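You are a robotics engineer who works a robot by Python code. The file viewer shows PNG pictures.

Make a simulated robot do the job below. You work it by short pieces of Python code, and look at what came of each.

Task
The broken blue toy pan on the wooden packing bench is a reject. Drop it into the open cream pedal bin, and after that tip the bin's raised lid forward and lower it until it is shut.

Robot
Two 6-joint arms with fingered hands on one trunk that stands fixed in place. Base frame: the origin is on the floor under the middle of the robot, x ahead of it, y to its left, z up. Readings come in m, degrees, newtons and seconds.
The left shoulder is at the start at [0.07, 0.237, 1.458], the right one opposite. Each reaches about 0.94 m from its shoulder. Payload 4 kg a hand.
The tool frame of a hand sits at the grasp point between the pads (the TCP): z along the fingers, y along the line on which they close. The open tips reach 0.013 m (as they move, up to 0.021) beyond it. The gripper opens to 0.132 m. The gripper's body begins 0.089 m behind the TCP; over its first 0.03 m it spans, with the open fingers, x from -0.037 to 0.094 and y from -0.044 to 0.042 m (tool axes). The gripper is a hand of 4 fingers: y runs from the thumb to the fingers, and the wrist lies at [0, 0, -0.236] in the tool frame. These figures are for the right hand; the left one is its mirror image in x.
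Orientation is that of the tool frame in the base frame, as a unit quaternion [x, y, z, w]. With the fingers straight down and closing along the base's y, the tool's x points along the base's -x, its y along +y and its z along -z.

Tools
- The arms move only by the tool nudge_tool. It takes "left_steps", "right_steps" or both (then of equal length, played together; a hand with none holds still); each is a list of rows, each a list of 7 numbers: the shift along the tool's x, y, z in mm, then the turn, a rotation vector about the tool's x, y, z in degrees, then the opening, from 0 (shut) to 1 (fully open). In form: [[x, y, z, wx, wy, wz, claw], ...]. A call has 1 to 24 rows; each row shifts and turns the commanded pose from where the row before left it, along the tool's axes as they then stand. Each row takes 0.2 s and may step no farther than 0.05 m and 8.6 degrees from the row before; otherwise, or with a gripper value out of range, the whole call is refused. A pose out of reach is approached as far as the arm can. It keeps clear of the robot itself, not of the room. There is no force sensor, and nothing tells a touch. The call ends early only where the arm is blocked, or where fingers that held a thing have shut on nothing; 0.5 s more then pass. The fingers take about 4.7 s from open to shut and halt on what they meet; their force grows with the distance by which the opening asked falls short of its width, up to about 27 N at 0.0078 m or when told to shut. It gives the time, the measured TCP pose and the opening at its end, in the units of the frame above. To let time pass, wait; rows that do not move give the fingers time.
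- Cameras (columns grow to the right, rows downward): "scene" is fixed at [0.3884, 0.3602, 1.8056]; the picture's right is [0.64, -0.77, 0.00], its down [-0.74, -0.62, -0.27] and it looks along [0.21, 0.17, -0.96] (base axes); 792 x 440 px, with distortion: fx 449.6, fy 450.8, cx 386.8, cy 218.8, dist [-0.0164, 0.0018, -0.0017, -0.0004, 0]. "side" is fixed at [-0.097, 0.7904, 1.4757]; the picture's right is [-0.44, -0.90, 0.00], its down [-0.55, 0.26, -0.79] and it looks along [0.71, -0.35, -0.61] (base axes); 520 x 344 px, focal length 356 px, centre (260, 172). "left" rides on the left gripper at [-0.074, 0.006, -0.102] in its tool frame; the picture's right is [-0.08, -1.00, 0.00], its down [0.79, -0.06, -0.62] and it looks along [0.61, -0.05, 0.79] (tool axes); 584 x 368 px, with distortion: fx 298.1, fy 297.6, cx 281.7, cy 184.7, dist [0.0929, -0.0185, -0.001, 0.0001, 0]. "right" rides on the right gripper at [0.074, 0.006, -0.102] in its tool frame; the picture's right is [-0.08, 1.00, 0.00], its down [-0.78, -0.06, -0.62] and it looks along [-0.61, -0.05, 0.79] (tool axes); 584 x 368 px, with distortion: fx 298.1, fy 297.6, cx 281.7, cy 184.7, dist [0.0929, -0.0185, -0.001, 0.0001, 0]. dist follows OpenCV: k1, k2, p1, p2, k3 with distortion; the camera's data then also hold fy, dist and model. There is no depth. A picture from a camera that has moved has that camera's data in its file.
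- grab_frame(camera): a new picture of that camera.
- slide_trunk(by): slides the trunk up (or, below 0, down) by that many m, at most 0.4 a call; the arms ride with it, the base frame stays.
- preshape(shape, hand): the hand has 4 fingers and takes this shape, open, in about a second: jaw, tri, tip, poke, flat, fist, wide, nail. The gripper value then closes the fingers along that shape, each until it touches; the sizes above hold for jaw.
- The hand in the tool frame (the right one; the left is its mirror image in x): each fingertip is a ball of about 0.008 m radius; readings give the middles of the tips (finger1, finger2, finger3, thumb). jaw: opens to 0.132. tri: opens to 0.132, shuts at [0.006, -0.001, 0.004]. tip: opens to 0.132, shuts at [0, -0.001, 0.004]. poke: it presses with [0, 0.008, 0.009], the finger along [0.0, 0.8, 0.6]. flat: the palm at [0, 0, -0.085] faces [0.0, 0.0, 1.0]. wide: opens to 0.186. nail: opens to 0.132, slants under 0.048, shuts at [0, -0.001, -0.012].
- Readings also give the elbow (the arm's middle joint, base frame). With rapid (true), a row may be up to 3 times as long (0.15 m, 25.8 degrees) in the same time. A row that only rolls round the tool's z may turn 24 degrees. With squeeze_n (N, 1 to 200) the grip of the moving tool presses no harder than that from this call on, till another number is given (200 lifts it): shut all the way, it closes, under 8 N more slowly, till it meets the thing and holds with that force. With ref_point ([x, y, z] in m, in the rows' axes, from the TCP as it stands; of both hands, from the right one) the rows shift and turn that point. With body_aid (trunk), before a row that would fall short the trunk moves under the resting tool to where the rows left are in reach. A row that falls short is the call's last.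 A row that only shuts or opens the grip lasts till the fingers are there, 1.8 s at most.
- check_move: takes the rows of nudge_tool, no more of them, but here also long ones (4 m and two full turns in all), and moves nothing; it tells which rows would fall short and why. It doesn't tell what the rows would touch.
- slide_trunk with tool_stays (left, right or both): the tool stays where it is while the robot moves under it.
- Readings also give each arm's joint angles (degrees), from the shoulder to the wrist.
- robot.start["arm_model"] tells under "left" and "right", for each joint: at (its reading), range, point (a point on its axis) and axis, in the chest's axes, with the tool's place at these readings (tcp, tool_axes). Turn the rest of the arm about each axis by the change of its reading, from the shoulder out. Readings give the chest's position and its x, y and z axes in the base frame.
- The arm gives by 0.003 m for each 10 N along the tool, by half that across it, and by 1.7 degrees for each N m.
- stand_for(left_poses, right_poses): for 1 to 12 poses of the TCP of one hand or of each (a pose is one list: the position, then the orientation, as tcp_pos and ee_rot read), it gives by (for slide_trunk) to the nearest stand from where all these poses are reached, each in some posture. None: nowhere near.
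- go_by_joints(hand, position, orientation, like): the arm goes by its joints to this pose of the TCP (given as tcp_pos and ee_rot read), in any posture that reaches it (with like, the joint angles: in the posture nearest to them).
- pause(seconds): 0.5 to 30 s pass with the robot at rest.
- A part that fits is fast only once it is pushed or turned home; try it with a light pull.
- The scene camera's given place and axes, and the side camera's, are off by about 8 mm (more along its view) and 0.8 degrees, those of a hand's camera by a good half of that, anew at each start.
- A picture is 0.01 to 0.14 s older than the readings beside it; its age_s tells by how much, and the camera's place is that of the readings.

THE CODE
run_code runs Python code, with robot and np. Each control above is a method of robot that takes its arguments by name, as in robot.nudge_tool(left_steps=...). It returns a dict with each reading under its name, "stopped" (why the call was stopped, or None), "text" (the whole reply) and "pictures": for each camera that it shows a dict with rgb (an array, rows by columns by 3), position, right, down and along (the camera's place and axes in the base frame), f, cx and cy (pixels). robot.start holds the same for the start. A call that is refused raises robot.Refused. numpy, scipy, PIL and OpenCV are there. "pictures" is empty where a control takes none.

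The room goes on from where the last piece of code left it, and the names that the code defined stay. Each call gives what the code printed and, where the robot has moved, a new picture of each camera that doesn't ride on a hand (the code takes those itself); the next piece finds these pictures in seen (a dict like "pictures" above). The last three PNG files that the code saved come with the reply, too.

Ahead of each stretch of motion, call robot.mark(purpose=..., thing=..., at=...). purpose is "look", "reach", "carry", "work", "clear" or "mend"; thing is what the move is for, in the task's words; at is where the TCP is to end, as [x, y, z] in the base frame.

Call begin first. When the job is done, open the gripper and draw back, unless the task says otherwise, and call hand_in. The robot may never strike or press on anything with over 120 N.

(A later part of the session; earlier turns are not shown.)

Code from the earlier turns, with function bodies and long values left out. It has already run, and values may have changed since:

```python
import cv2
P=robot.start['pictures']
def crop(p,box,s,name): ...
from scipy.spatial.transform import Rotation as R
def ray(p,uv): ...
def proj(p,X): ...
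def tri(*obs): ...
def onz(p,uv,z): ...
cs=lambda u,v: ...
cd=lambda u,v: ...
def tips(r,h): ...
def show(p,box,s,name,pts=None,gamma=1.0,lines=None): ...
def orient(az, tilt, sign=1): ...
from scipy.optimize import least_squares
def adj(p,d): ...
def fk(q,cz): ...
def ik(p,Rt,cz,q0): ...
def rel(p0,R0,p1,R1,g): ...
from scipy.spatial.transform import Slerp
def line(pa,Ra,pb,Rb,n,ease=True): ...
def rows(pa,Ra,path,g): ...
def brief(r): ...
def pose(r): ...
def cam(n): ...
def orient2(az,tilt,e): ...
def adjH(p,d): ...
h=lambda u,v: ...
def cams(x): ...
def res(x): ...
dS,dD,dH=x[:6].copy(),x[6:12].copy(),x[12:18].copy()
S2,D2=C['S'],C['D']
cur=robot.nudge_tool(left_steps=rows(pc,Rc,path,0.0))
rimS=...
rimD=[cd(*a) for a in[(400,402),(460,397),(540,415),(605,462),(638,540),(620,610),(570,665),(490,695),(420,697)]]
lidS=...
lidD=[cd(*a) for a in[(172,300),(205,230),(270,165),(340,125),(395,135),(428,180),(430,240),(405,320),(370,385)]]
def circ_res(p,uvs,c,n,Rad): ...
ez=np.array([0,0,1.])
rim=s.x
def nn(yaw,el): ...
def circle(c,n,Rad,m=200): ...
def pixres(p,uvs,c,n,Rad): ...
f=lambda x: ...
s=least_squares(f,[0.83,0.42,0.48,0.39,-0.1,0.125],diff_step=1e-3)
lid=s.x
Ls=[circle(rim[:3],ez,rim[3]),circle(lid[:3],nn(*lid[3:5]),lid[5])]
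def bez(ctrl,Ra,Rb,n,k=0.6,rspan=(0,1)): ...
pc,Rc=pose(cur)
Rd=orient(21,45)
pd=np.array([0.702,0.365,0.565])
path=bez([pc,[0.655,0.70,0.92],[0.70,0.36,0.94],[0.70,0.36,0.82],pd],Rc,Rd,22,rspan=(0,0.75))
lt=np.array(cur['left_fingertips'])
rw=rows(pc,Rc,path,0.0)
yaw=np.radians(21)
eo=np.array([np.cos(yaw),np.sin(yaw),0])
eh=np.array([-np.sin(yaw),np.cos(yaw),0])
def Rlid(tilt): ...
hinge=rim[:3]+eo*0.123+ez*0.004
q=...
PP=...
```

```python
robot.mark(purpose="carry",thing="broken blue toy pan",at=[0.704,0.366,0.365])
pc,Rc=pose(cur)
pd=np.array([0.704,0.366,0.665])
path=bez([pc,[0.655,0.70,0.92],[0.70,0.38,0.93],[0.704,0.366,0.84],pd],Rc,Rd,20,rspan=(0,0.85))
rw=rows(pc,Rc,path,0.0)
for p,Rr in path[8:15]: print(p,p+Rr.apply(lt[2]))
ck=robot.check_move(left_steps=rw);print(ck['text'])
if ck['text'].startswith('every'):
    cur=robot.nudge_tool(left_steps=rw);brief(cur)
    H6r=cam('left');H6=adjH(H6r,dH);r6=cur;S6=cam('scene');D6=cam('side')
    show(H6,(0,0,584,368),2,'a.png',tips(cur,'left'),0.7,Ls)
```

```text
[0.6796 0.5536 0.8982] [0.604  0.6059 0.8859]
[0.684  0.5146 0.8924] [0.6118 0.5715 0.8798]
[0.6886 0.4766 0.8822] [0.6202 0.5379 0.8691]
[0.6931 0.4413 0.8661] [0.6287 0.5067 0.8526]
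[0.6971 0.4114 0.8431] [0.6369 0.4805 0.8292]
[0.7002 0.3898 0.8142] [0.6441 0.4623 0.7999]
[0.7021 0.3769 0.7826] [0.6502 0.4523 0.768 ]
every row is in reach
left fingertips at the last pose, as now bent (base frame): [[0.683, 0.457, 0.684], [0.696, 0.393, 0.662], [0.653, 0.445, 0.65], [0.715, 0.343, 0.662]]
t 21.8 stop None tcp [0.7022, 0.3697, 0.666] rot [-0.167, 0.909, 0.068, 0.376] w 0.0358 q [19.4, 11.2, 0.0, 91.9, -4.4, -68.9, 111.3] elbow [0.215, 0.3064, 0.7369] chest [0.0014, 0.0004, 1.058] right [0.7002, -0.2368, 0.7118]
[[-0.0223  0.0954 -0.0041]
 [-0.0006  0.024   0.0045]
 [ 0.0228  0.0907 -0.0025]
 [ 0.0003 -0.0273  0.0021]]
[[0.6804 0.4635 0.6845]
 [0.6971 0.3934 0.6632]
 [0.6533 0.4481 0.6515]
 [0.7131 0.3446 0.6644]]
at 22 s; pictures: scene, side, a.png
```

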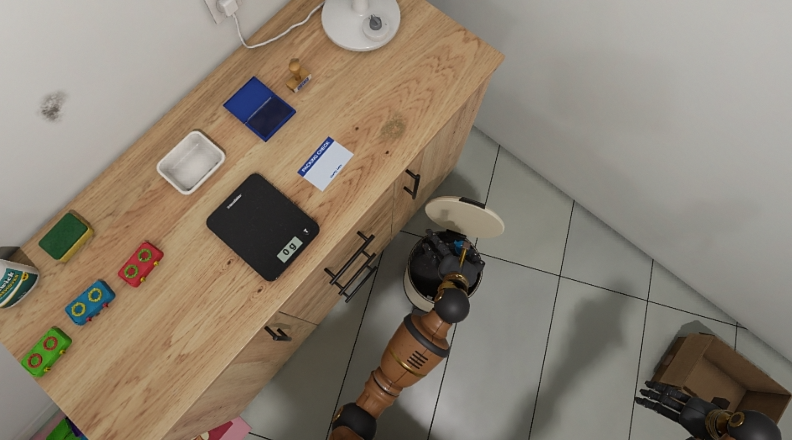

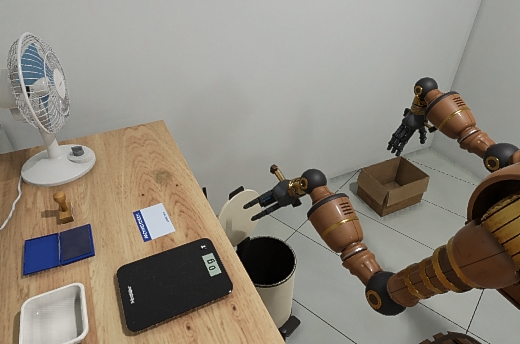

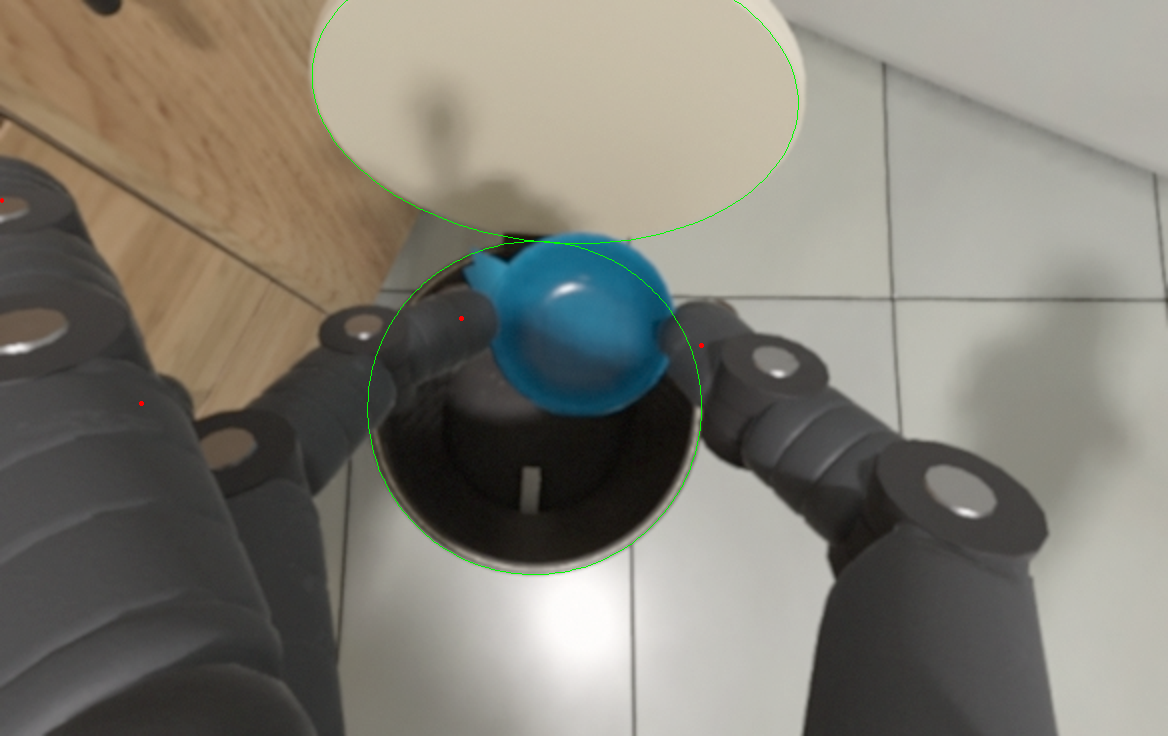

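```python
cur=robot.slide_trunk(by=-0.295);brief(cur)
H7r=cam('left');show(adjH(H7r,dH),(0,0,584,368),2,'a.png',tips(cur,'left'),0.7,Ls)
if cur['stopped'] is None:
    robot.mark(purpose="clear",thing="broken blue toy pan",at=[0.703,0.369,0.37])
    cur=robot.nudge_tool(left_steps=[[0,0,0,0,0,0,0.48]]);brief(cur)
    H8r=cam('left');r8=cur;show(adjH(H8r,dH),(0,0,584,368),2,'b.png',tips(cur,'left'),0.6,Ls)
```

```text
t 26.0 stop None tcp [0.7018, 0.3703, 0.3708] rot [-0.167, 0.909, 0.068, 0.376] w 0.0358 q [19.5, 11.3, 0.0, 92.0, -4.4, -69.1, 111.2] elbow [0.216, 0.3077, 0.4446] chest [0.0003, 0.0001, 0.7627] right [0.7, -0.2359, 0.4172]
[[-0.0223  0.0954 -0.0041]
 [-0.0006  0.024   0.0045]
 [ 0.0228  0.0907 -0.0025]
 [ 0.0003 -0.0273  0.0021]]
[[0.68   0.4641 0.3893]
 [0.6967 0.394  0.368 ]
 [0.6529 0.4487 0.3563]
 [0.7127 0.3452 0.3692]]
t 27.5 stop None tcp [0.7017, 0.3703, 0.3704] rot [-0.167, 0.909, 0.068, 0.376] w 0.0624 q [19.4, 11.3, 0.0, 92.0, -4.4, -69.1, 111.2] elbow [0.2157, 0.3096, 0.4401] chest [0.0003, 0.0001, 0.7627] right [0.6999, -0.2358, 0.4168]
[[-0.0233  0.1002 -0.0099]
 [-0.0001  0.0379  0.0044]
 [ 0.0225  0.1016 -0.0115]
 [ 0.0004 -0.0405  0.0041]]
[[0.675  0.4674 0.3937]
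 [0.6912 0.4069 0.3673]
 [0.6432 0.4567 0.3625]
 [0.7185 0.3334 0.3673]]
at 28 s; pictures: scene, side, a.png, b.png
```

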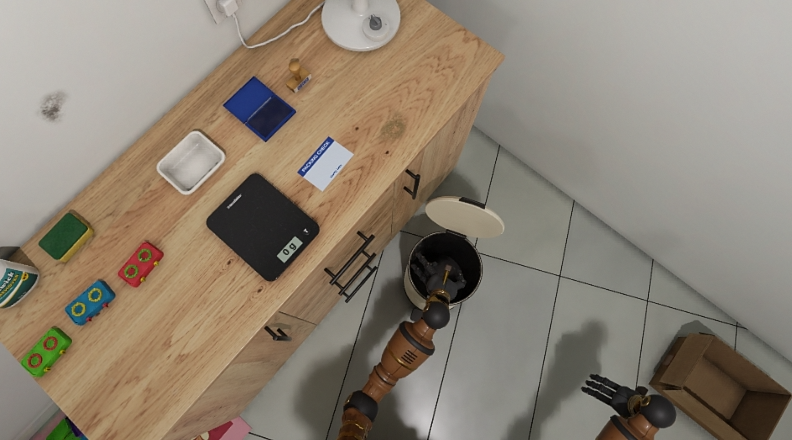

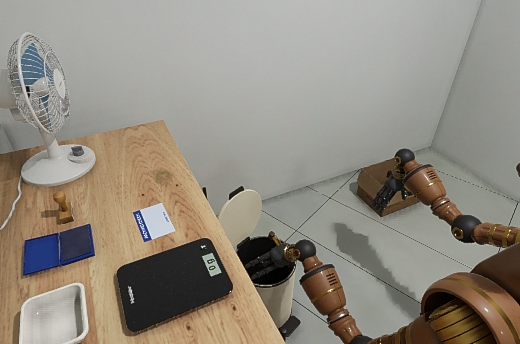

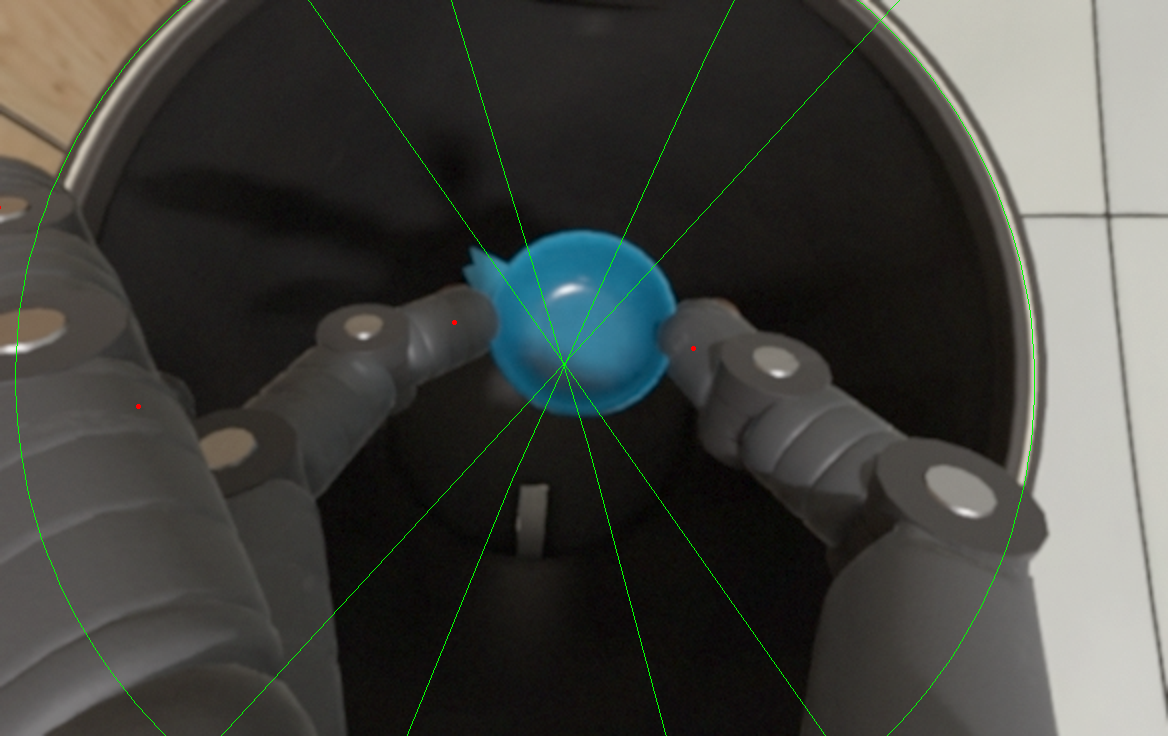

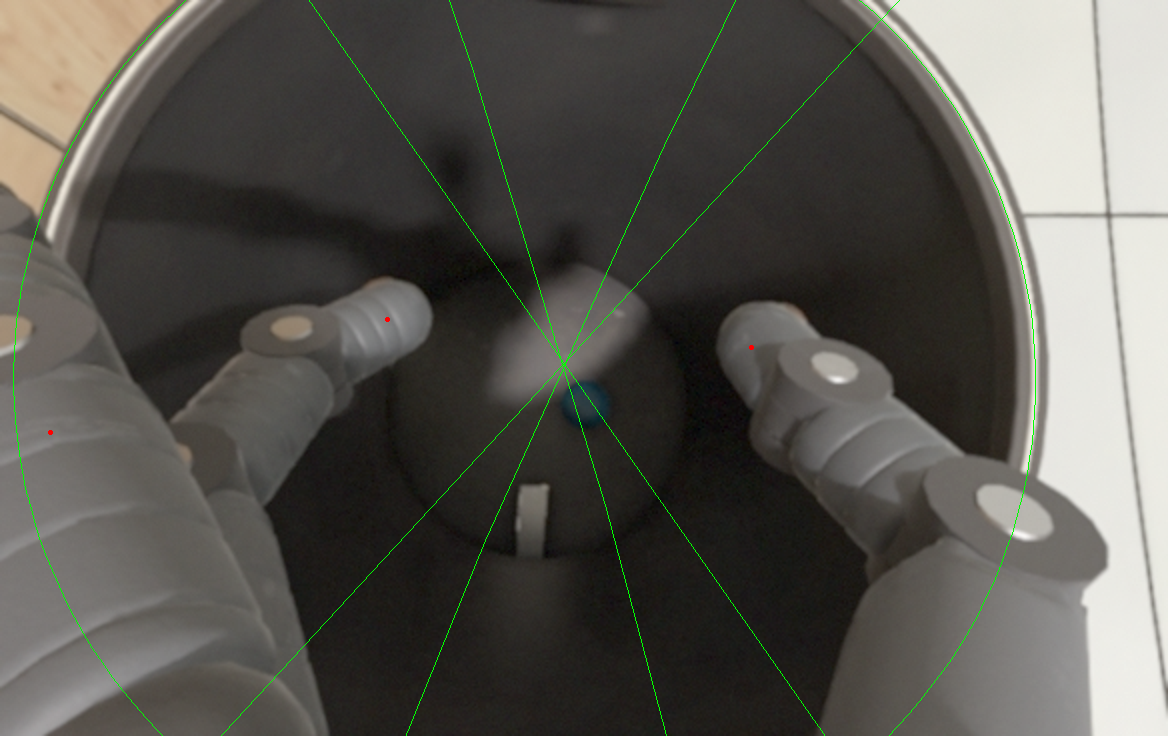

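```python
H8=adjH(H8r,dH)
rim8=[h(*a) for a in[(180,0),(100,90),(46,195),(893,0),(975,110),(1024,215),(1046,330),(1046,420),(1040,475)]]
rim6=[h(*a) for a in[(375,450),(430,537),(535,575),(630,547),(690,470),(702,420)]]
f=lambda x:np.r_[0.4*np.array(circ_res(S2,rimS,x[:3],ez,x[3])+circ_res(D2,rimD,x[:3],ez,x[3])),circ_res(H8,rim8,x[:3],ez,x[3]),0.7*np.array(circ_res(H6,rim6,x[:3],ez,x[3]))]
s=least_squares(f,rim);rim2=s.x;print('rim',rim2,np.std(s.fun))
Ht=dict(H8r);Ht.update(position=np.array([-0.074,0.0052,-0.1005]),right=np.array([-0.078,-0.997,0]),down=np.array([0.785,-0.061,-0.6165]),along=np.array([0.6146,-0.048,0.7873]));Ht=adjH(Ht,dH)
def onx(uv,xx):
    o,v=ray(Ht,uv);return o+v*(xx-o[0])/v[0]
for n,uv,xx in [('fDIP62',(291,327),-.0105),('tDIP62',(834,367),-.0115),('tPIP62',(1015,511),-.013),('fDIP36',(363,327),-.0105),('fPIP36',(228,449),-.0115),('tDIP36',(775,362),-.0115),('tPIP36',(960,491),-.013)]:
    print(n,onx(h(*uv),xx))
# tab corners
c1=lambda u,v:(410+u/11,185+v/11); c2=lambda u,v:(205+u/9,175+v/9)
for n,a,b in [('L top front',c1(566,150),c2(222,178)),('R top front',c1(826,236),c2(345,108)),('L base front',c1(540,170),c2(219,225)),('R base front',c1(820,266),c2(351,141)),('R top back',c1(830,212),c2(332,97)),('L top back',c1(580,130),c2(216,172))]:
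    X,e=tri((S2,a),(D2,b));d=X-rim[:3];print(n,X,e,np.array([d@eo,d@eh,d[2]]))
d=lid[:3]-rim[:3];print(d@eo,d@eh,d[2])
```

```text
rim [0.7078 0.3743 0.346  0.1234] 0.0008353770182521275
fDIP62 [-0.0105  0.0508 -0.0151]
tDIP62 [-0.0115 -0.0451 -0.0175]
tPIP62 [-0.013  -0.0568 -0.0492]
fDIP36 [-0.0105  0.0391 -0.0136]
fPIP36 [-0.0115  0.048  -0.0452]
tDIP36 [-0.0115 -0.0347 -0.0171]
tPIP36 [-0.013  -0.0513 -0.0463]
L top front [0.8301 0.4591 0.6159] [0.0011, 0.0011] [0.145  0.0343 0.272 ]
R top front [0.8567 0.3942 0.6094] [0.0003, 0.0003] [ 0.1466 -0.0359  0.2655]
L base front [0.8298 0.4624 0.5922] [0.0005, 0.0005] [0.1459 0.0375 0.2483]
R base front [0.857  0.3914 0.5898] [0.0007, 0.0007] [ 0.1459 -0.0386  0.2459]
R top back [0.8614 0.3976 0.6129] [0.0007, 0.0007] [ 0.1522 -0.0344  0.269 ]
L top back [0.8372 0.4595 0.6139] [0.0007, 0.0007] [0.1518 0.0321 0.27  ]
0.13303211820249075 -2.33662876881501e-05 0.12656031723005484
at 28 s; pictures: none, as the robot has not moved
```

```python
bc=np.array([rim2[0],rim2[1],0])
def B(u,z,w=0): return bc+eo*u+eh*w+ez*z
def toB(X):
    d=np.atleast_2d(X)-bc;return np.c_[d@eo,d@eh,d[:,2]]
def lidpts(th):
    t=np.radians(th);er=-eo*np.cos(t)+ez*np.sin(t);en=eo*np.sin(t)+ez*np.cos(t);Hh=B(0.1237,0.349)
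    g=[(a,b) for a in np.arange(-.125,.126,.005) for b in np.arange(-.125,.126,.005) if a*a+b*b<.124**2]+[(a,b) for a in np.arange(.12,.145,.004) for b in np.arange(-.036,.037,.004)]
    return np.array([Hh+er*(0.1237+a)+eh*b+en*n for a,b in g for n in(-0.002,0.008)])
LP=lidpts(95.3)
hand=np.array([[-.023,.101,-.01],[.023,.101,-.01],[0,.039,.005],[0,-.04,.004],[0,.051,-.015],[0,-.045,-.0175],[0,-.057,-.049],[-.085,.006,-.1],[0,-.044,-.09]])
pc,Rc=pose(cur)
Rp=Rlid(35);pp=B(0.128,0.625)
path=bez([pc,B(-0.005,0.50),B(0.0,0.645),pp],Rc,Rp,19,k=0.4,rspan=(0.0,0.92))
q=np.array(cur['left_joint angles'])
for p,Rr in path:
    q,e=ik(p,Rr,0.7627,q);W=p+Rr.apply(hand)
    print(toB(p)[0],q.round(0),round(e,1),(np.linalg.norm(W[:,None]-LP[None],axis=2).min(1)*1000).round(0))
rw=rows(pc,Rc,path,0.48);a=np.array(rw);print(np.linalg.norm(a[:,:3],axis=1).max(),np.linalg.norm(a[:,3:6],axis=1).max())
print(robot.check_move(left_steps=rw)['text'])
```

```text
[-0.0069 -0.0014  0.382 ] [ 20.  12.   0.  93.  -3. -71. 107.] 0.0 [119. 151. 126. 130. 140. 147. 171. 153. 202.]
[-0.0067 -0.0012  0.3957] [ 21.  12.   0.  94.  -2. -73. 103.] 0.0 [115. 146. 125. 133. 139. 150. 175. 153. 205.]
[-0.0063 -0.0011  0.4111] [ 22.  13.   0.  95.  -1. -76.  98.] 0.0 [111. 140. 124. 136. 137. 153. 179. 154. 208.]
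[-0.0056 -0.0009  0.428 ] [ 24.  14.   0.  96.   0. -79.  93.] 0.0 [106. 135. 122. 139. 135. 157. 183. 154. 211.]
[-0.0047 -0.0008  0.4462] [ 25.  14.   0.  97.   1. -82.  87.] 0.0 [101. 129. 120. 143. 132. 160. 187. 155. 214.]
[-0.0033 -0.0007  0.4654] [ 27.  15.   0.  98.   2. -85.  81.] 0.0 [ 95. 122. 118. 146. 129. 163. 190. 157. 216.]
[-0.0013 -0.0005  0.4854] [ 30.  15.   0.  98.   3. -88.  75.] 0.0 [ 89. 114. 116. 148. 125. 166. 194. 158. 218.]
[ 0.0015 -0.0004  0.5058] [ 32.  15.   0.  98.   4. -91.  68.] 0.0 [ 82. 106. 112. 150. 121. 168. 196. 159. 219.]
[ 0.0055 -0.0003  0.5265] [ 35.  16.   0.  97.   4. -94.  62.] 0.0 [ 75.  97. 108. 150. 116. 168. 197. 161. 219.]
[ 0.0109 -0.0002  0.5469] [ 39.  16.   0.  96.   5. -97.  55.] 0.0 [ 68.  88. 102. 149. 109. 167. 196. 164. 217.]
[ 0.0183 -0.0001  0.5666] [ 42.  16.   0.  94.   5. -99.  48.] 0.0 [ 60.  82.  95. 145. 101. 163. 193. 167. 213.]
[ 0.0279 -0.0001  0.5848] [  46.   15.    0.   91.    4. -100.   41.] 0.0 [ 58.  70.  86. 139.  91. 157. 187. 169. 206.]
[ 0.0402 -0.      0.6007] [  50.   15.    0.   87.    4. -101.   34.] 0.0 [ 62.  64.  74. 130.  81. 148. 177. 170. 196.]
[ 0.0549 -0.      0.613 ] [  53.   15.    0.   82.    3. -100.   27.] 0.0 [ 68.  64.  60. 117.  72. 135. 165. 167. 185.]
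[ 0.0711 -0.      0.6212] [ 57.  14.   0.  77.   2. -99.  21.] 0.0 [ 74.  70.  48. 103.  64. 121. 150. 161. 172.]
[ 0.0875 -0.      0.6255] [ 60.  14.   0.  71.   1. -97.  15.] 0.0 [ 79.  76.  37.  87.  58. 105. 135. 153. 158.]
[ 0.1028 -0.      0.6268] [ 63.  14.   0.  65.   0. -94.  11.] 0.0 [ 82.  82.  31.  72.  54.  90. 120. 145. 144.]
[ 0.1164 -0.      0.6264] [ 65.  14.   0.  61.  -0. -92.  10.] 0.0 [ 86.  86.  29.  59.  52.  76. 106. 136. 132.]
[ 0.128 -0.     0.625] [ 67.  14.   0.  56.  -0. -89.  10.] 0.0 [ 90.  90.  29.  47.  52.  65.  95. 128. 121.]
21.132125324968367 6.198149028598232
every row is in reach
left fingertips at the last pose, as now bent (base frame): [[0.908, 0.425, 0.69], [0.861, 0.432, 0.643], [0.891, 0.468, 0.693], [0.799, 0.408, 0.598]]
at 28 s; pictures: scene, side
```

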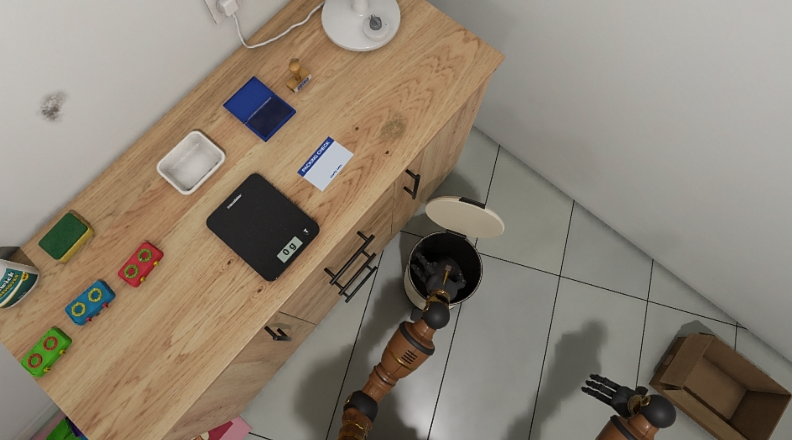

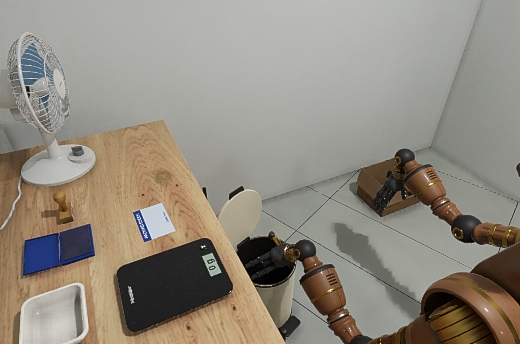

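```python
robot.mark(purpose="reach",thing="the bin's raised lid",at=[float(v) for v in B(0.145,0.598)])
Rp=Rlid(33)
path=bez([pc,B(0.0,0.50),B(0.01,0.642),pp],Rc,Rp,17,k=0.4,rspan=(0.0,0.94))
cur=robot.nudge_tool(left_steps=rows(pc,Rc,path,0.48));brief(cur)
H9r=cam('left');r9=cur;S9=cam('scene');D9=cam('side')
tab=[np.array([B(u,z,w) for z,w in((0.59,.035),(0.613,.035),(0.613,-.035),(0.59,-.035))]) for u in(0.146,0.153)]
show(adjH(H9r,dH),(0,0,584,368),2,'a.png',tips(cur,'left'),0.7,Ls+tab)
show(adj(D9,dD),(205,150,305,240),9,'b.png',tips(cur,'left'),0.7,tab)
show(adj(S9,dS),(400,170,530,310),7,'c.png',tips(cur,'left'),0.6,tab)
```

```text
t 31.4 stop None tcp [0.8277, 0.4189, 0.6236] rot [0.542, 0.792, 0.234, 0.157] w 0.0629 q [69.2, 13.1, 0.0, 52.4, -1.3, -89.9, 9.9] elbow [0.4059, 0.3185, 0.6707] chest [0.0003, 0.0002, 0.7627] right [0.6986, -0.2379, 0.4164]
[[-0.0232  0.1031 -0.012 ]
 [-0.0001  0.0379  0.0044]
 [ 0.023   0.1027 -0.0124]
 [ 0.0004 -0.0405  0.0041]]
[[0.911  0.4261 0.6893]
 [0.8597 0.4312 0.6404]
 [0.8937 0.469  0.6897]
 [0.7978 0.4078 0.5983]]
at 31 s; pictures: scene, side, a.png, b.png, c.png
```

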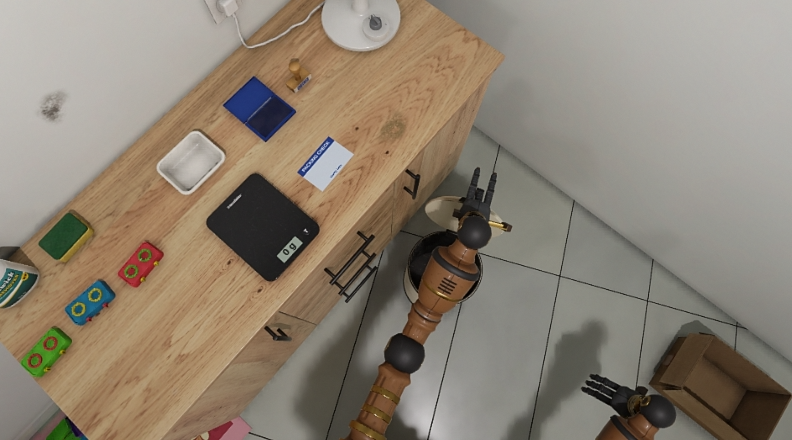

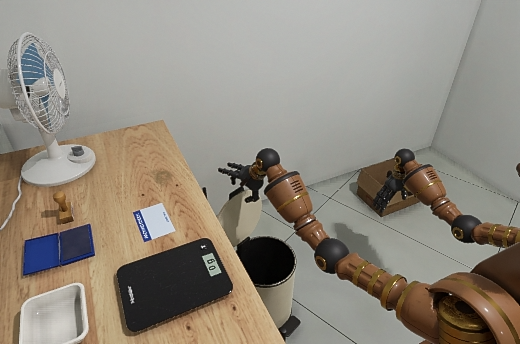

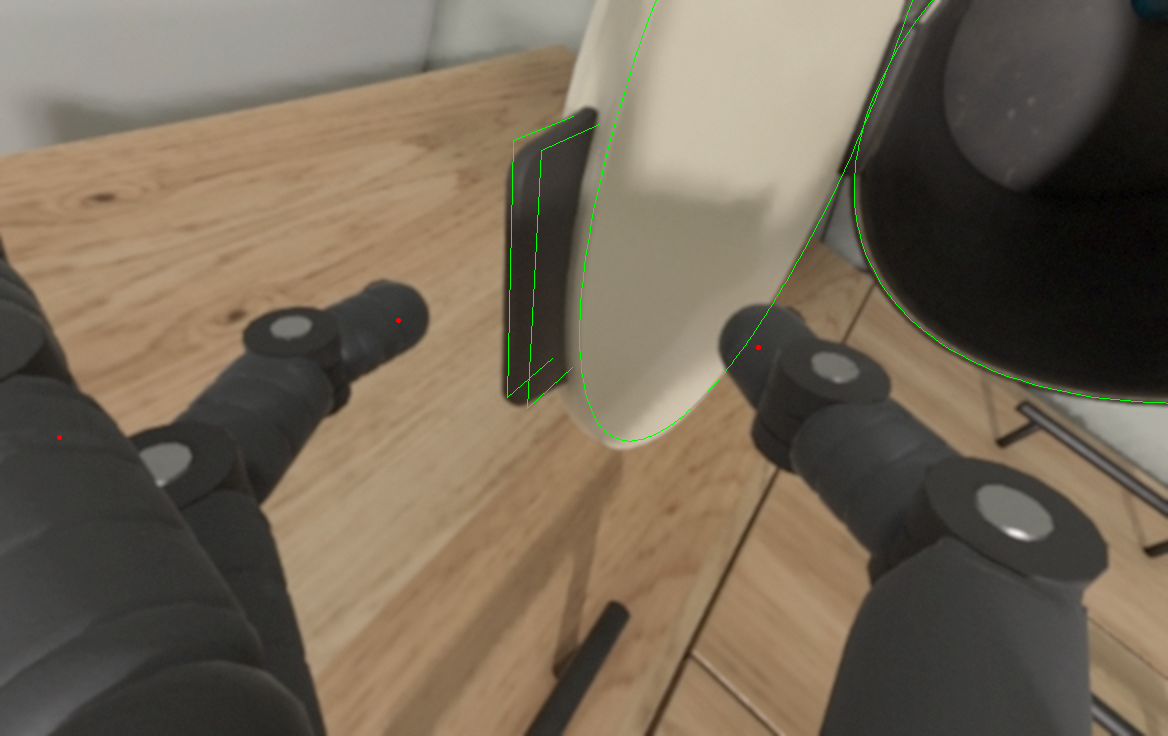

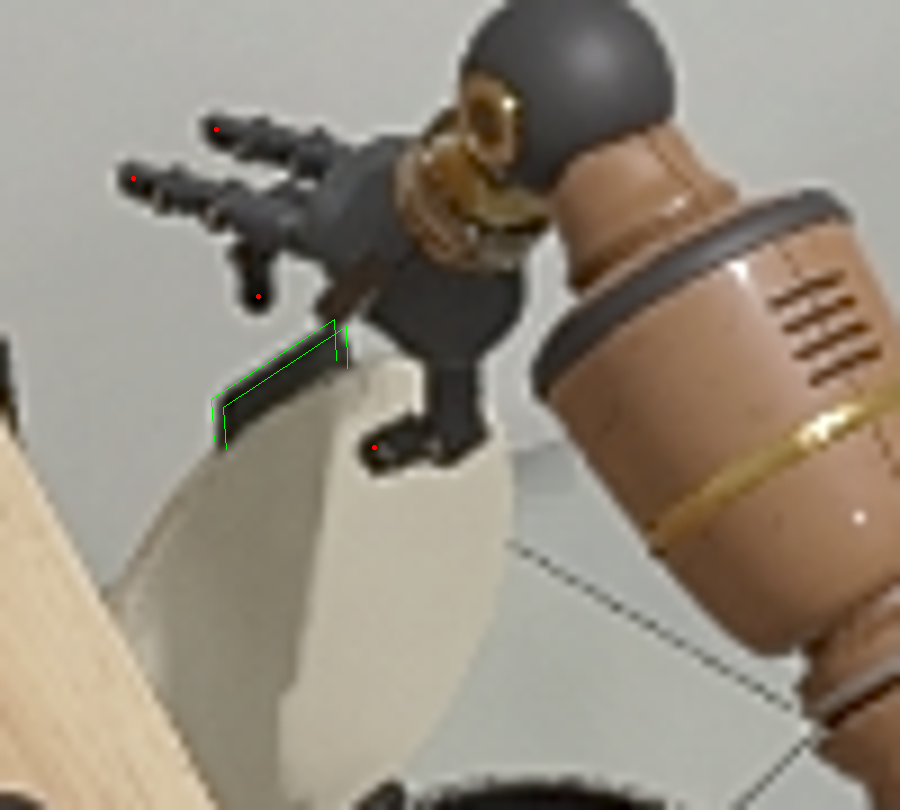

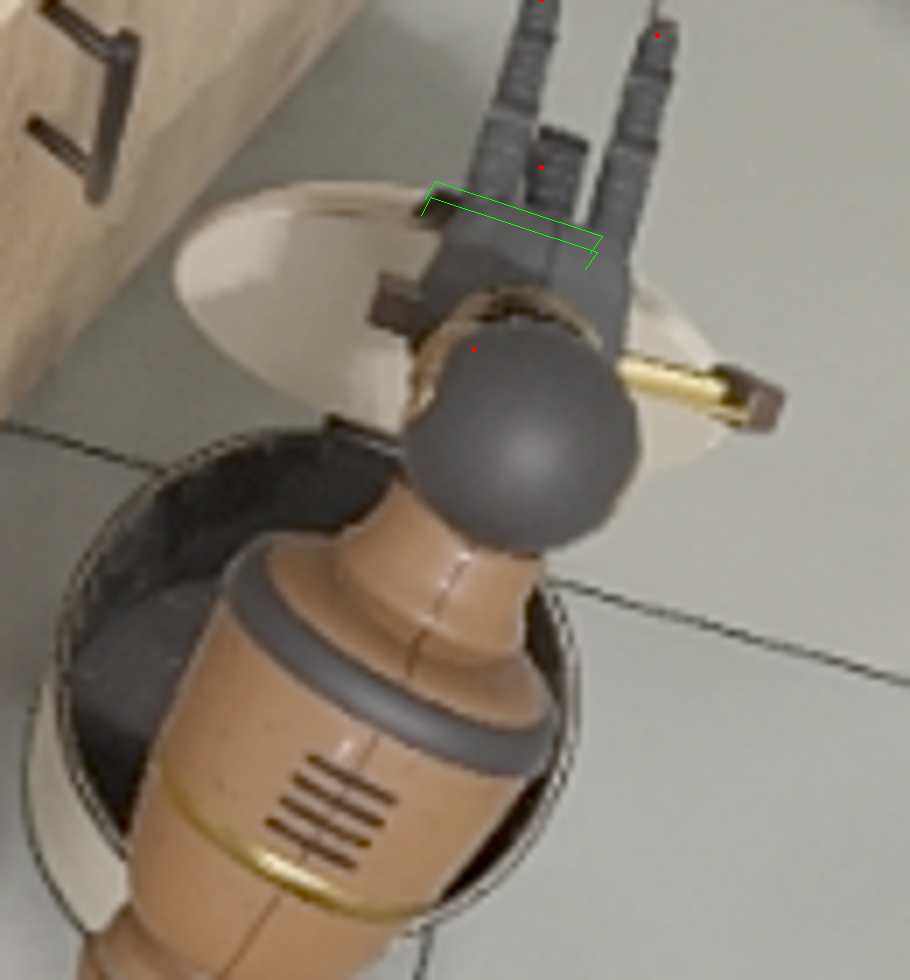

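```python
from scipy.interpolate import PchipInterpolator
tiltf=PchipInterpolator([-5,0,20,40,60,80,95.3],[88,85,72,58,45,36.5,33])
def lidpose(th,w,dr=0,dn=0):
    t=np.radians(th);er=-eo*np.cos(t)+ez*np.sin(t);en=eo*np.sin(t)+ez*np.cos(t)
    tl=float(tiltf(th));de=np.radians(tl+th-90);Rr=Rlid(tl)
    m=B(0.1237,0.349)+er*(0.257+dr-(w+0.0165)/2*np.sin(de))+en*(0.002+dn)
    return m-Rr.apply([0,-0.0012,0.0043]),Rr
pg,Rg=lidpose(95.3,0.019);print(toB(pg))
pc,Rc=pose(cur)
path=bez([pc,B(0.143,0.616),pg],Rc,Rg,5,k=0.4)
ws=np.array([0.057,0.052,0.046,0.041,0.035])
for (p,Rr),w in zip(path,ws): print(toB(p+Rr.apply([[0,w/2+.007,.005],[0,-w/2-.0095,.0035]])).ravel())
rw=rows(pc,Rc,path,ws/0.132)+[[0,0,0,0,0,0,0.02/0.132]]
arc=[lidpose(t,0.018) for t in np.linspace(90,0,16)]
ck=robot.check_move(left_steps=rw+rows(pg,Rg,arc,0.14));print(ck['text'])
if ck['text'].startswith('every'):
    cur=robot.nudge_tool(left_steps=rw,squeeze_n=4);brief(cur);print(toB(tips(cur,'left')))
    H10r=cam('left');r10=cur
    show(adjH(H10r,dH),(0,0,584,368),2,'a.png',tips(cur,'left'),0.7,tab)
    show(adj(cam('side'),dD),(205,150,305,240),9,'b.png',tips(cur,'left'),0.7,tab)
```

```text
[[0.1471 0.     0.598 ]]
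[ 0.165  -0.0008  0.6359  0.1024 -0.001   0.5974]
[ 0.1684 -0.0004  0.6298  0.11   -0.0005  0.5939]
[ 0.1705 -0.0001  0.6219  0.1172 -0.0002  0.5892]
[ 0.1714 -0.      0.6139  0.1223 -0.      0.5839]
[0.1703 0.     0.6072 0.1263 0.     0.5804]
every row is in reach
left fingertips at the last pose, as now bent (base frame): [[0.584, 0.302, 0.456], [0.587, 0.328, 0.391], [0.568, 0.345, 0.456], [0.58, 0.325, 0.311]]
t 34.0 stop None tcp [0.8473, 0.4262, 0.5988] rot [0.544, 0.79, 0.233, 0.161] w 0.0198 q [71.1, 13.3, 0.0, 44.0, -0.8, -83.1, 9.4] elbow [0.4115, 0.3211, 0.6808] chest [0.0003, 0.0001, 0.7627] right [0.6987, -0.2379, 0.4165]
[[-0.023   0.0955 -0.0062]
 [-0.0001  0.013   0.0034]
 [ 0.0223  0.0979 -0.0089]
 [-0.0004 -0.0196  0.0031]]
[[0.9273 0.4321 0.6559]
 [0.8593 0.4307 0.603 ]
 [0.9116 0.4747 0.6594]
 [0.8336 0.4205 0.5856]]
[[ 0.2256 -0.0246  0.6559]
 [ 0.1616 -0.0016  0.603 ]
 [ 0.2262  0.0207  0.6594]
 [ 0.134  -0.0019  0.5856]]
at 34 s; pictures: scene, side, a.png, b.png
```

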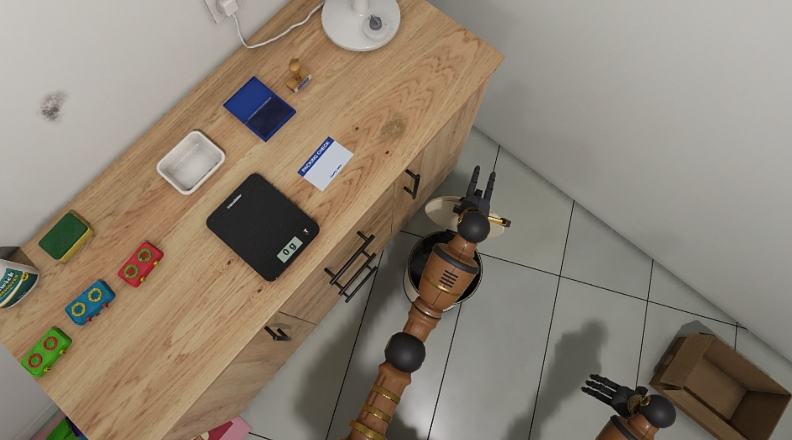

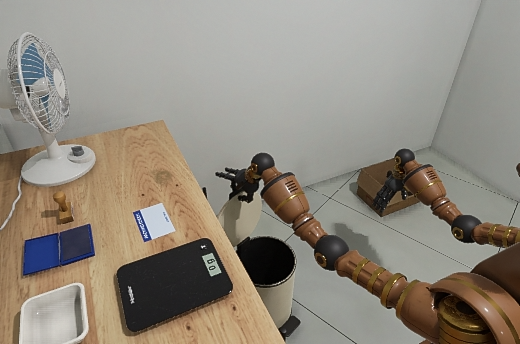

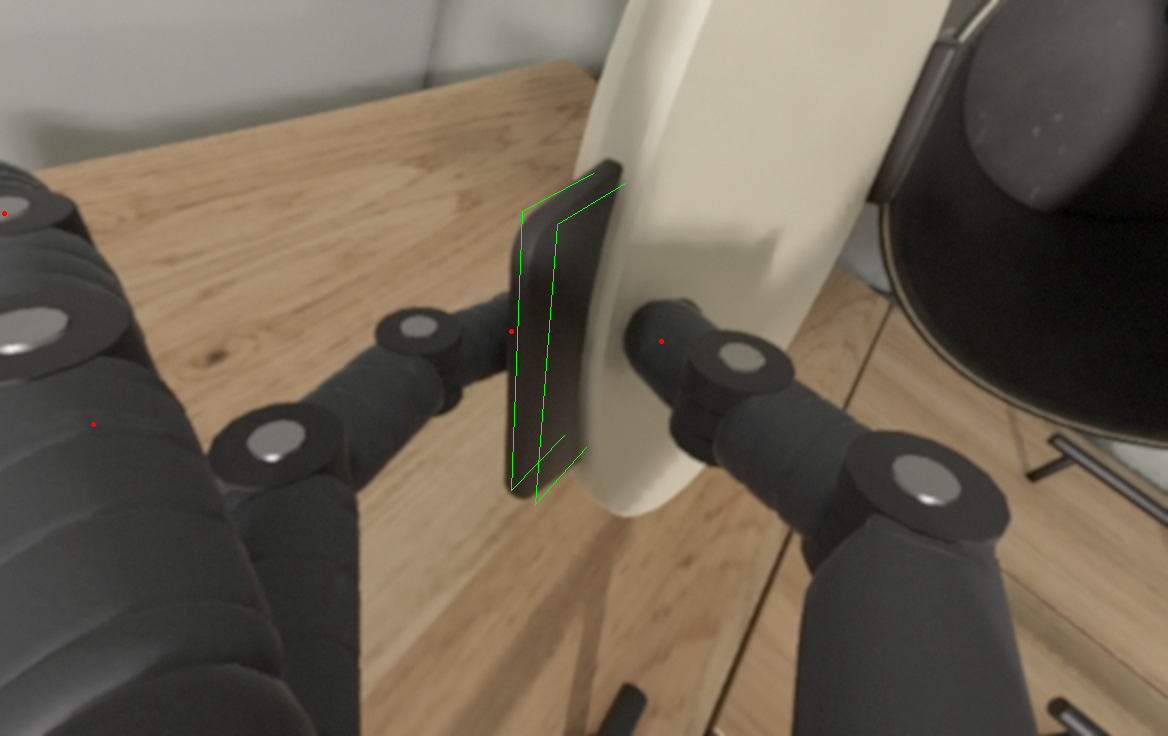

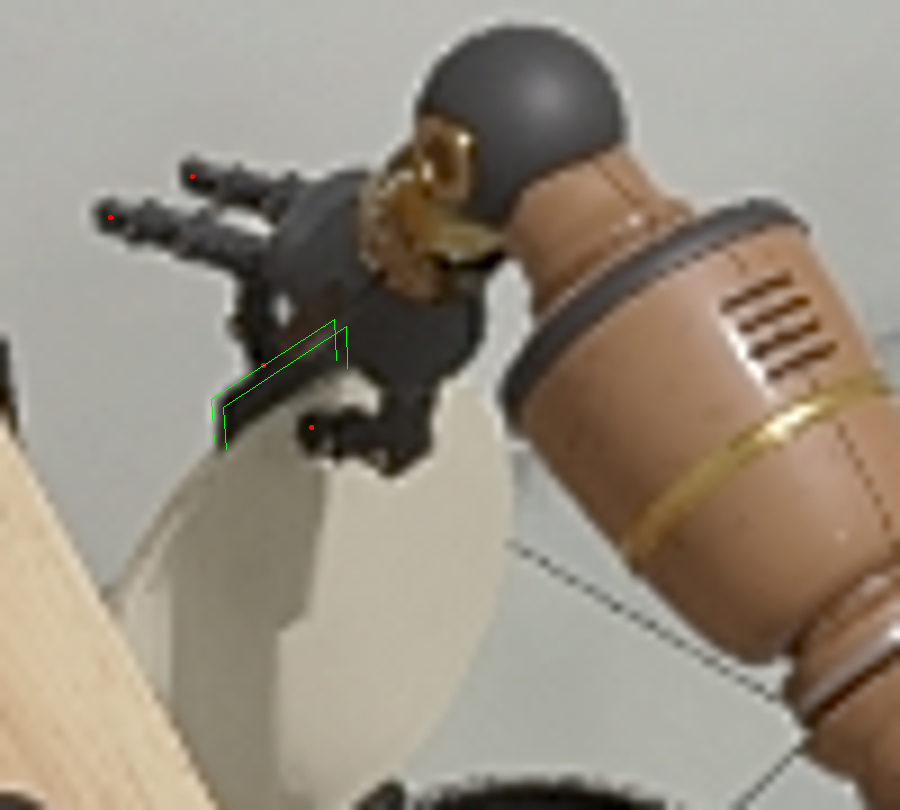

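```python
robot.mark(purpose="work",thing="the bin's raised lid",at=[float(v) for v in lidpose(0,0.016)[0]])
pc,Rc=pose(cur)
n=20;u=np.arange(1,n+1)/n;u=0.4*u+0.6*u*u*(3-2*u)
ths=95.3+(20-95.3)*u
ws=np.where(ths>65,0.02,0.016)
path=[lidpose(t,w,dr=-0.002*min(1,(95.3-t)/25)) for t,w in zip(ths,ws)]
cur=robot.nudge_tool(left_steps=rows(pc,Rc,path,ws/0.132));brief(cur);print(toB(tips(cur,'left')),path[-1][0])
def lidlines(th):
    t=np.radians(th);er=-eo*np.cos(t)+ez*np.sin(t);en=eo*np.sin(t)+ez*np.cos(t);Hh=B(0.1237,0.349)
    return [circle(Hh+er*0.1237-0.002*en,en,0.1235)]+[np.array([Hh+er*r+eh*w+en*nn_ for r,w in((0.243,.035),(0.265,.035),(0.265,-.035),(0.243,-.035))]) for nn_ in(-0.0015,0.0055)]+[circle(rim2[:3],ez,rim2[3])]
H11r=cam('left');r11=cur
show(adjH(H11r,dH),(0,0,584,368),2,'a.png',tips(cur,'left'),0.7,lidlines(20))
show(adj(cam('side'),dD),(215,200,335,320),8,'b.png',tips(cur,'left'),0.7,lidlines(20))
show(adj(cam('scene'),dS),(385,210,505,340),8,'c.png',tips(cur,'left'),0.7,lidlines(20))
```

```text
t 38.3 stop None tcp [0.5972, 0.3325, 0.439] rot [0.458, 0.667, 0.485, 0.332] w 0.016 q [-6.3, 4.0, 0.0, 120.0, -26.5, -47.3, 29.4] elbow [0.0612, 0.2599, 0.4034] chest [0.0003, 0.0002, 0.7627] right [0.6987, -0.2379, 0.4165]
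[[-0.0226  0.103  -0.0117]
 [ 0.0006  0.0167  0.0049]
 [ 0.0223  0.1028 -0.012 ]
 [-0.0001 -0.0177  0.0034]]
[[0.6247 0.3187 0.5405]
 [0.6062 0.3366 0.4534]
 [0.6082 0.3605 0.5405]
 [0.5951 0.3316 0.4211]]
[[-0.0975 -0.0221  0.5405]
 [-0.1084  0.0012  0.4534]
 [-0.0979  0.0228  0.5405]
 [-0.1205  0.0006  0.4211]] [0.5973 0.3318 0.4404]
at 38 s; pictures: scene, side, a.png, b.png, c.png
```

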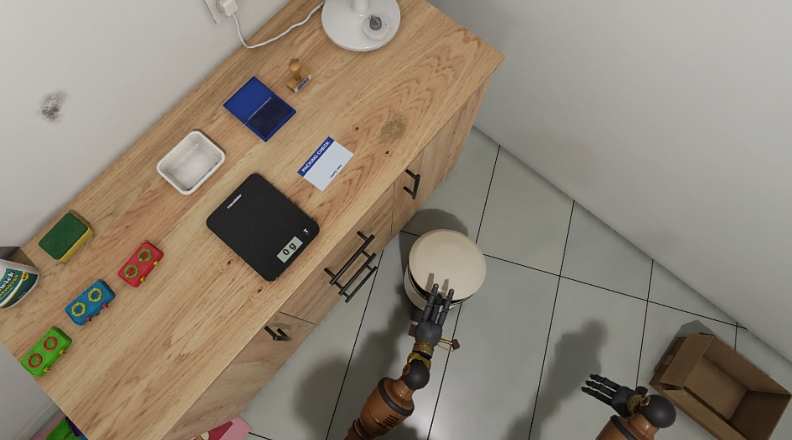

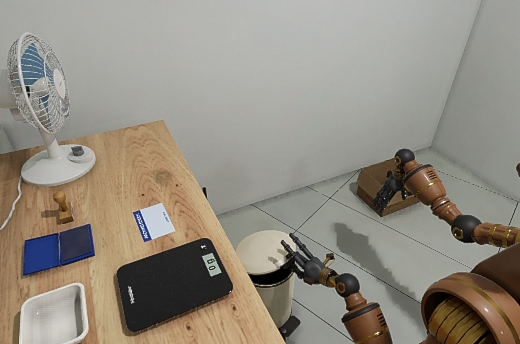

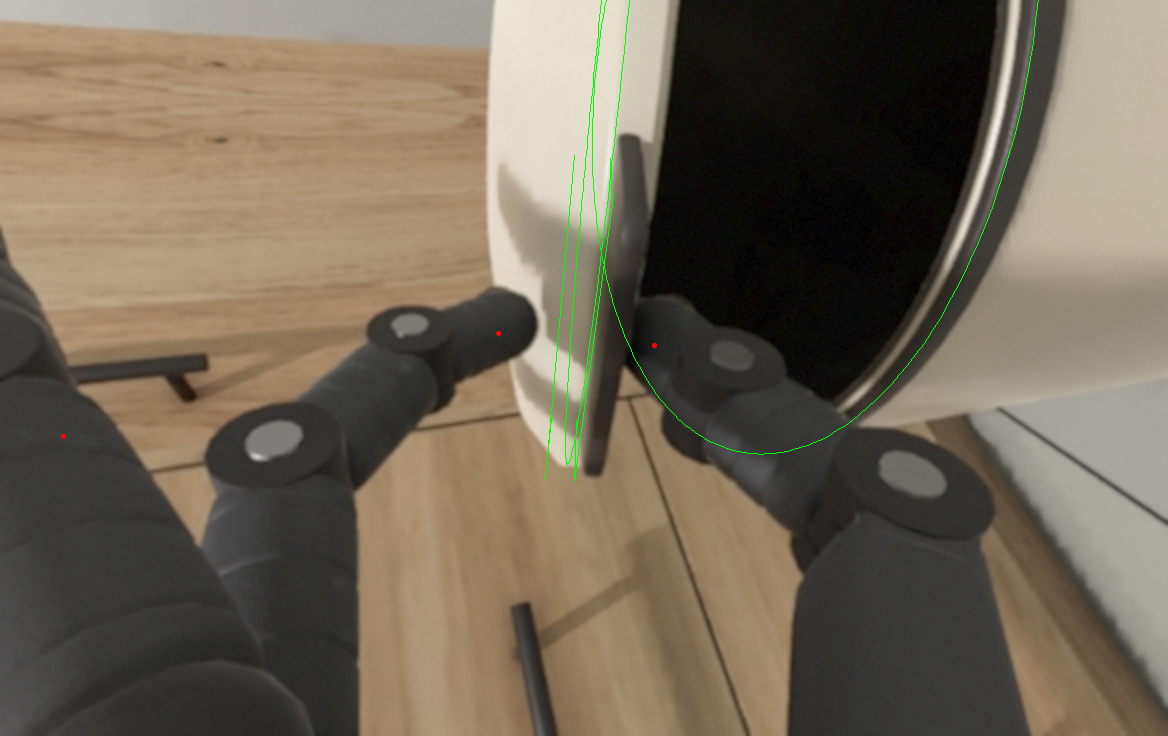

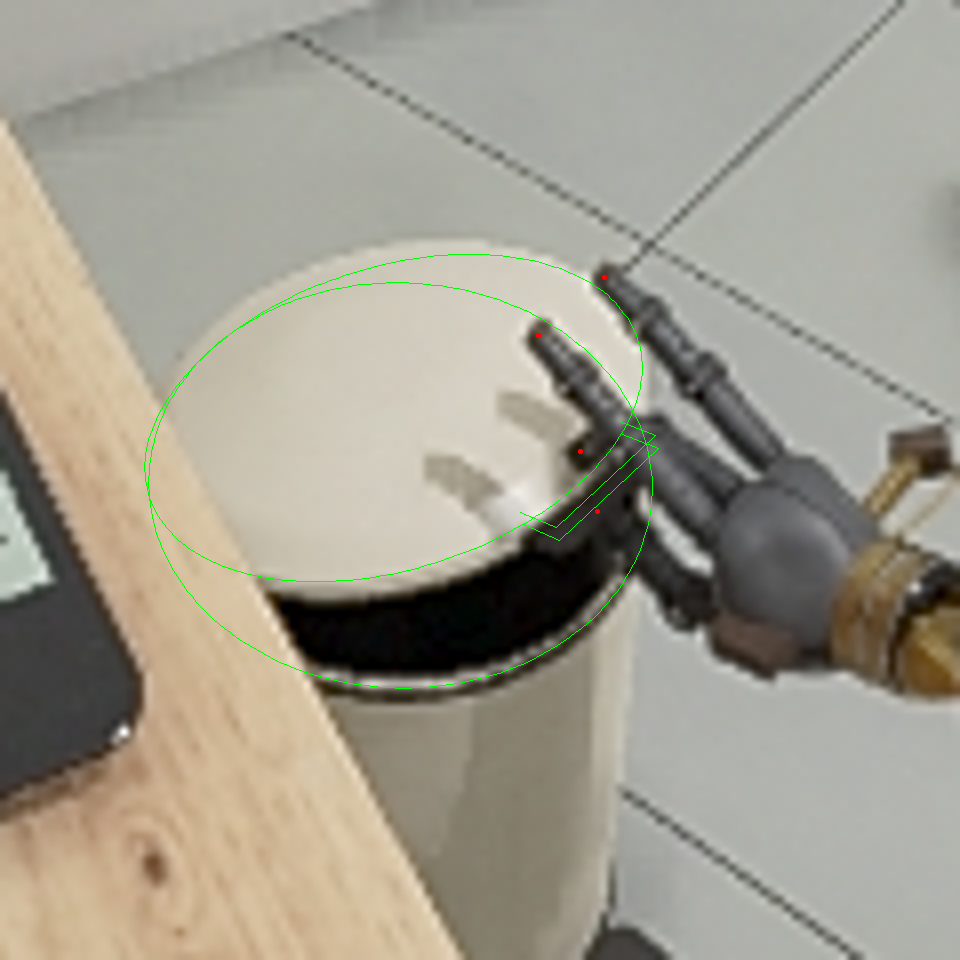

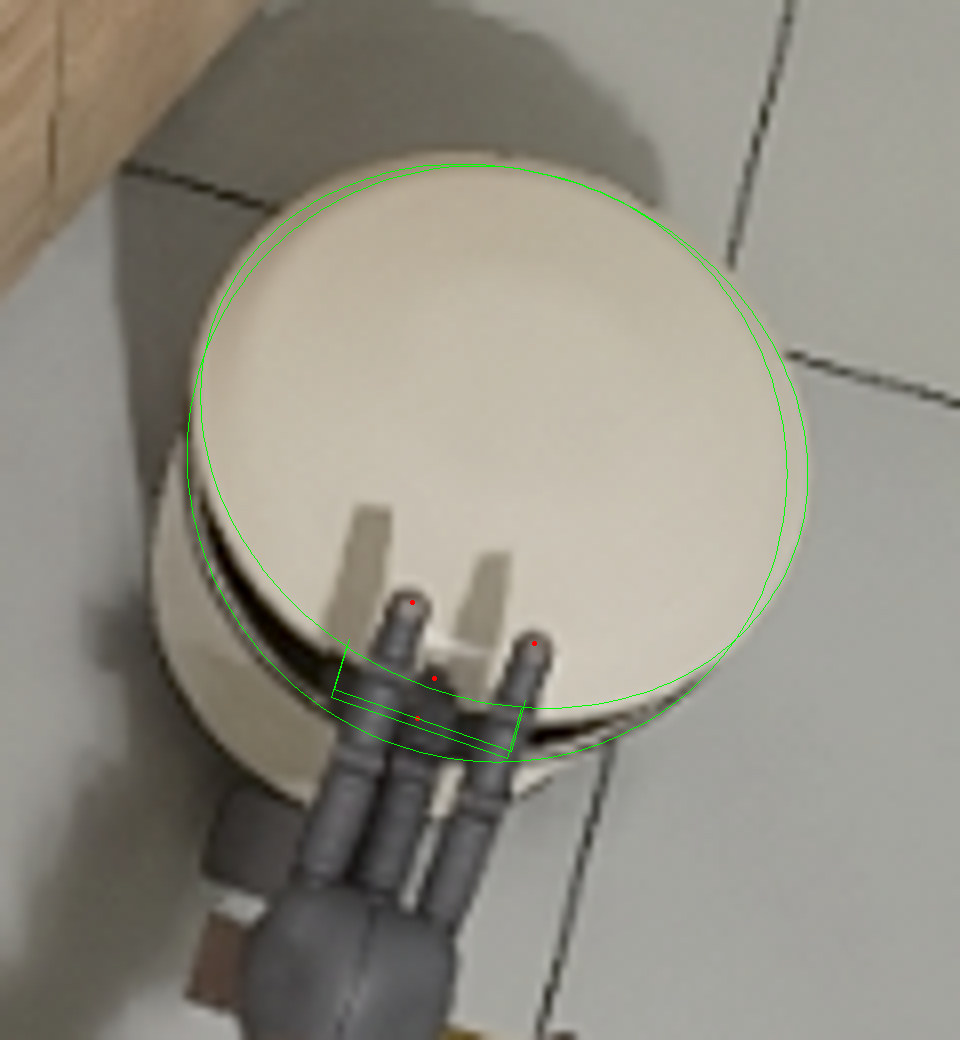

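```python
pc,Rc=pose(cur)
ths=[18,15,12,9,6.5,4.6,3.2,2.1,1.2,0.4,-0.2]
path=[lidpose(t,0.016,dr=-0.001-0.001*max(t,0)/20) for t in ths]
rw=rows(pc,Rc,path,0.016/0.132)
ck=robot.check_move(left_steps=rw);print(ck['text'])
if ck['text'].startswith('every'):
    cur=robot.nudge_tool(left_steps=rw);brief(cur);print(toB(tips(cur,'left')),path[-1][0])
    show(adjH(cam('left'),dH),(0,0,584,368),2,'a.png',tips(cur,'left'),0.7)
    show(adj(cam('side'),dD),(215,200,335,320),8,'b.png',None,0.7)
```

```text
every row is in reach
left fingertips at the last pose, as now bent (base frame): [[0.584, 0.303, 0.454], [0.585, 0.328, 0.367], [0.567, 0.346, 0.455], [0.581, 0.326, 0.333]]
t 40.8 stop None tcp [0.5799, 0.3252, 0.3531] rot [0.418, 0.605, 0.559, 0.384] w 0.0165 q [-13.3, 0.8, 0.0, 102.6, -78.4, -21.4, 80.2] elbow [0.0168, 0.2393, 0.4029] chest [0.0003, 0.0001, 0.7627] right [0.6986, -0.2379, 0.4164]
[[-0.0226  0.103  -0.0117]
 [ 0.0006  0.0167  0.0049]
 [ 0.0223  0.1028 -0.012 ]
 [-0.0004 -0.0181  0.0035]]
[[0.5849 0.3026 0.4566]
 [0.5855 0.3279 0.3694]
 [0.5686 0.3445 0.4566]
 [0.5819 0.3256 0.3348]]
[[-0.1404 -0.0228  0.4566]
 [-0.1308  0.0006  0.3694]
 [-0.1406  0.0221  0.4566]
 [-0.135  -0.0003  0.3348]] [0.5791 0.3249 0.3517]
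at 41 s; pictures: scene, side, a.png, b.png
```

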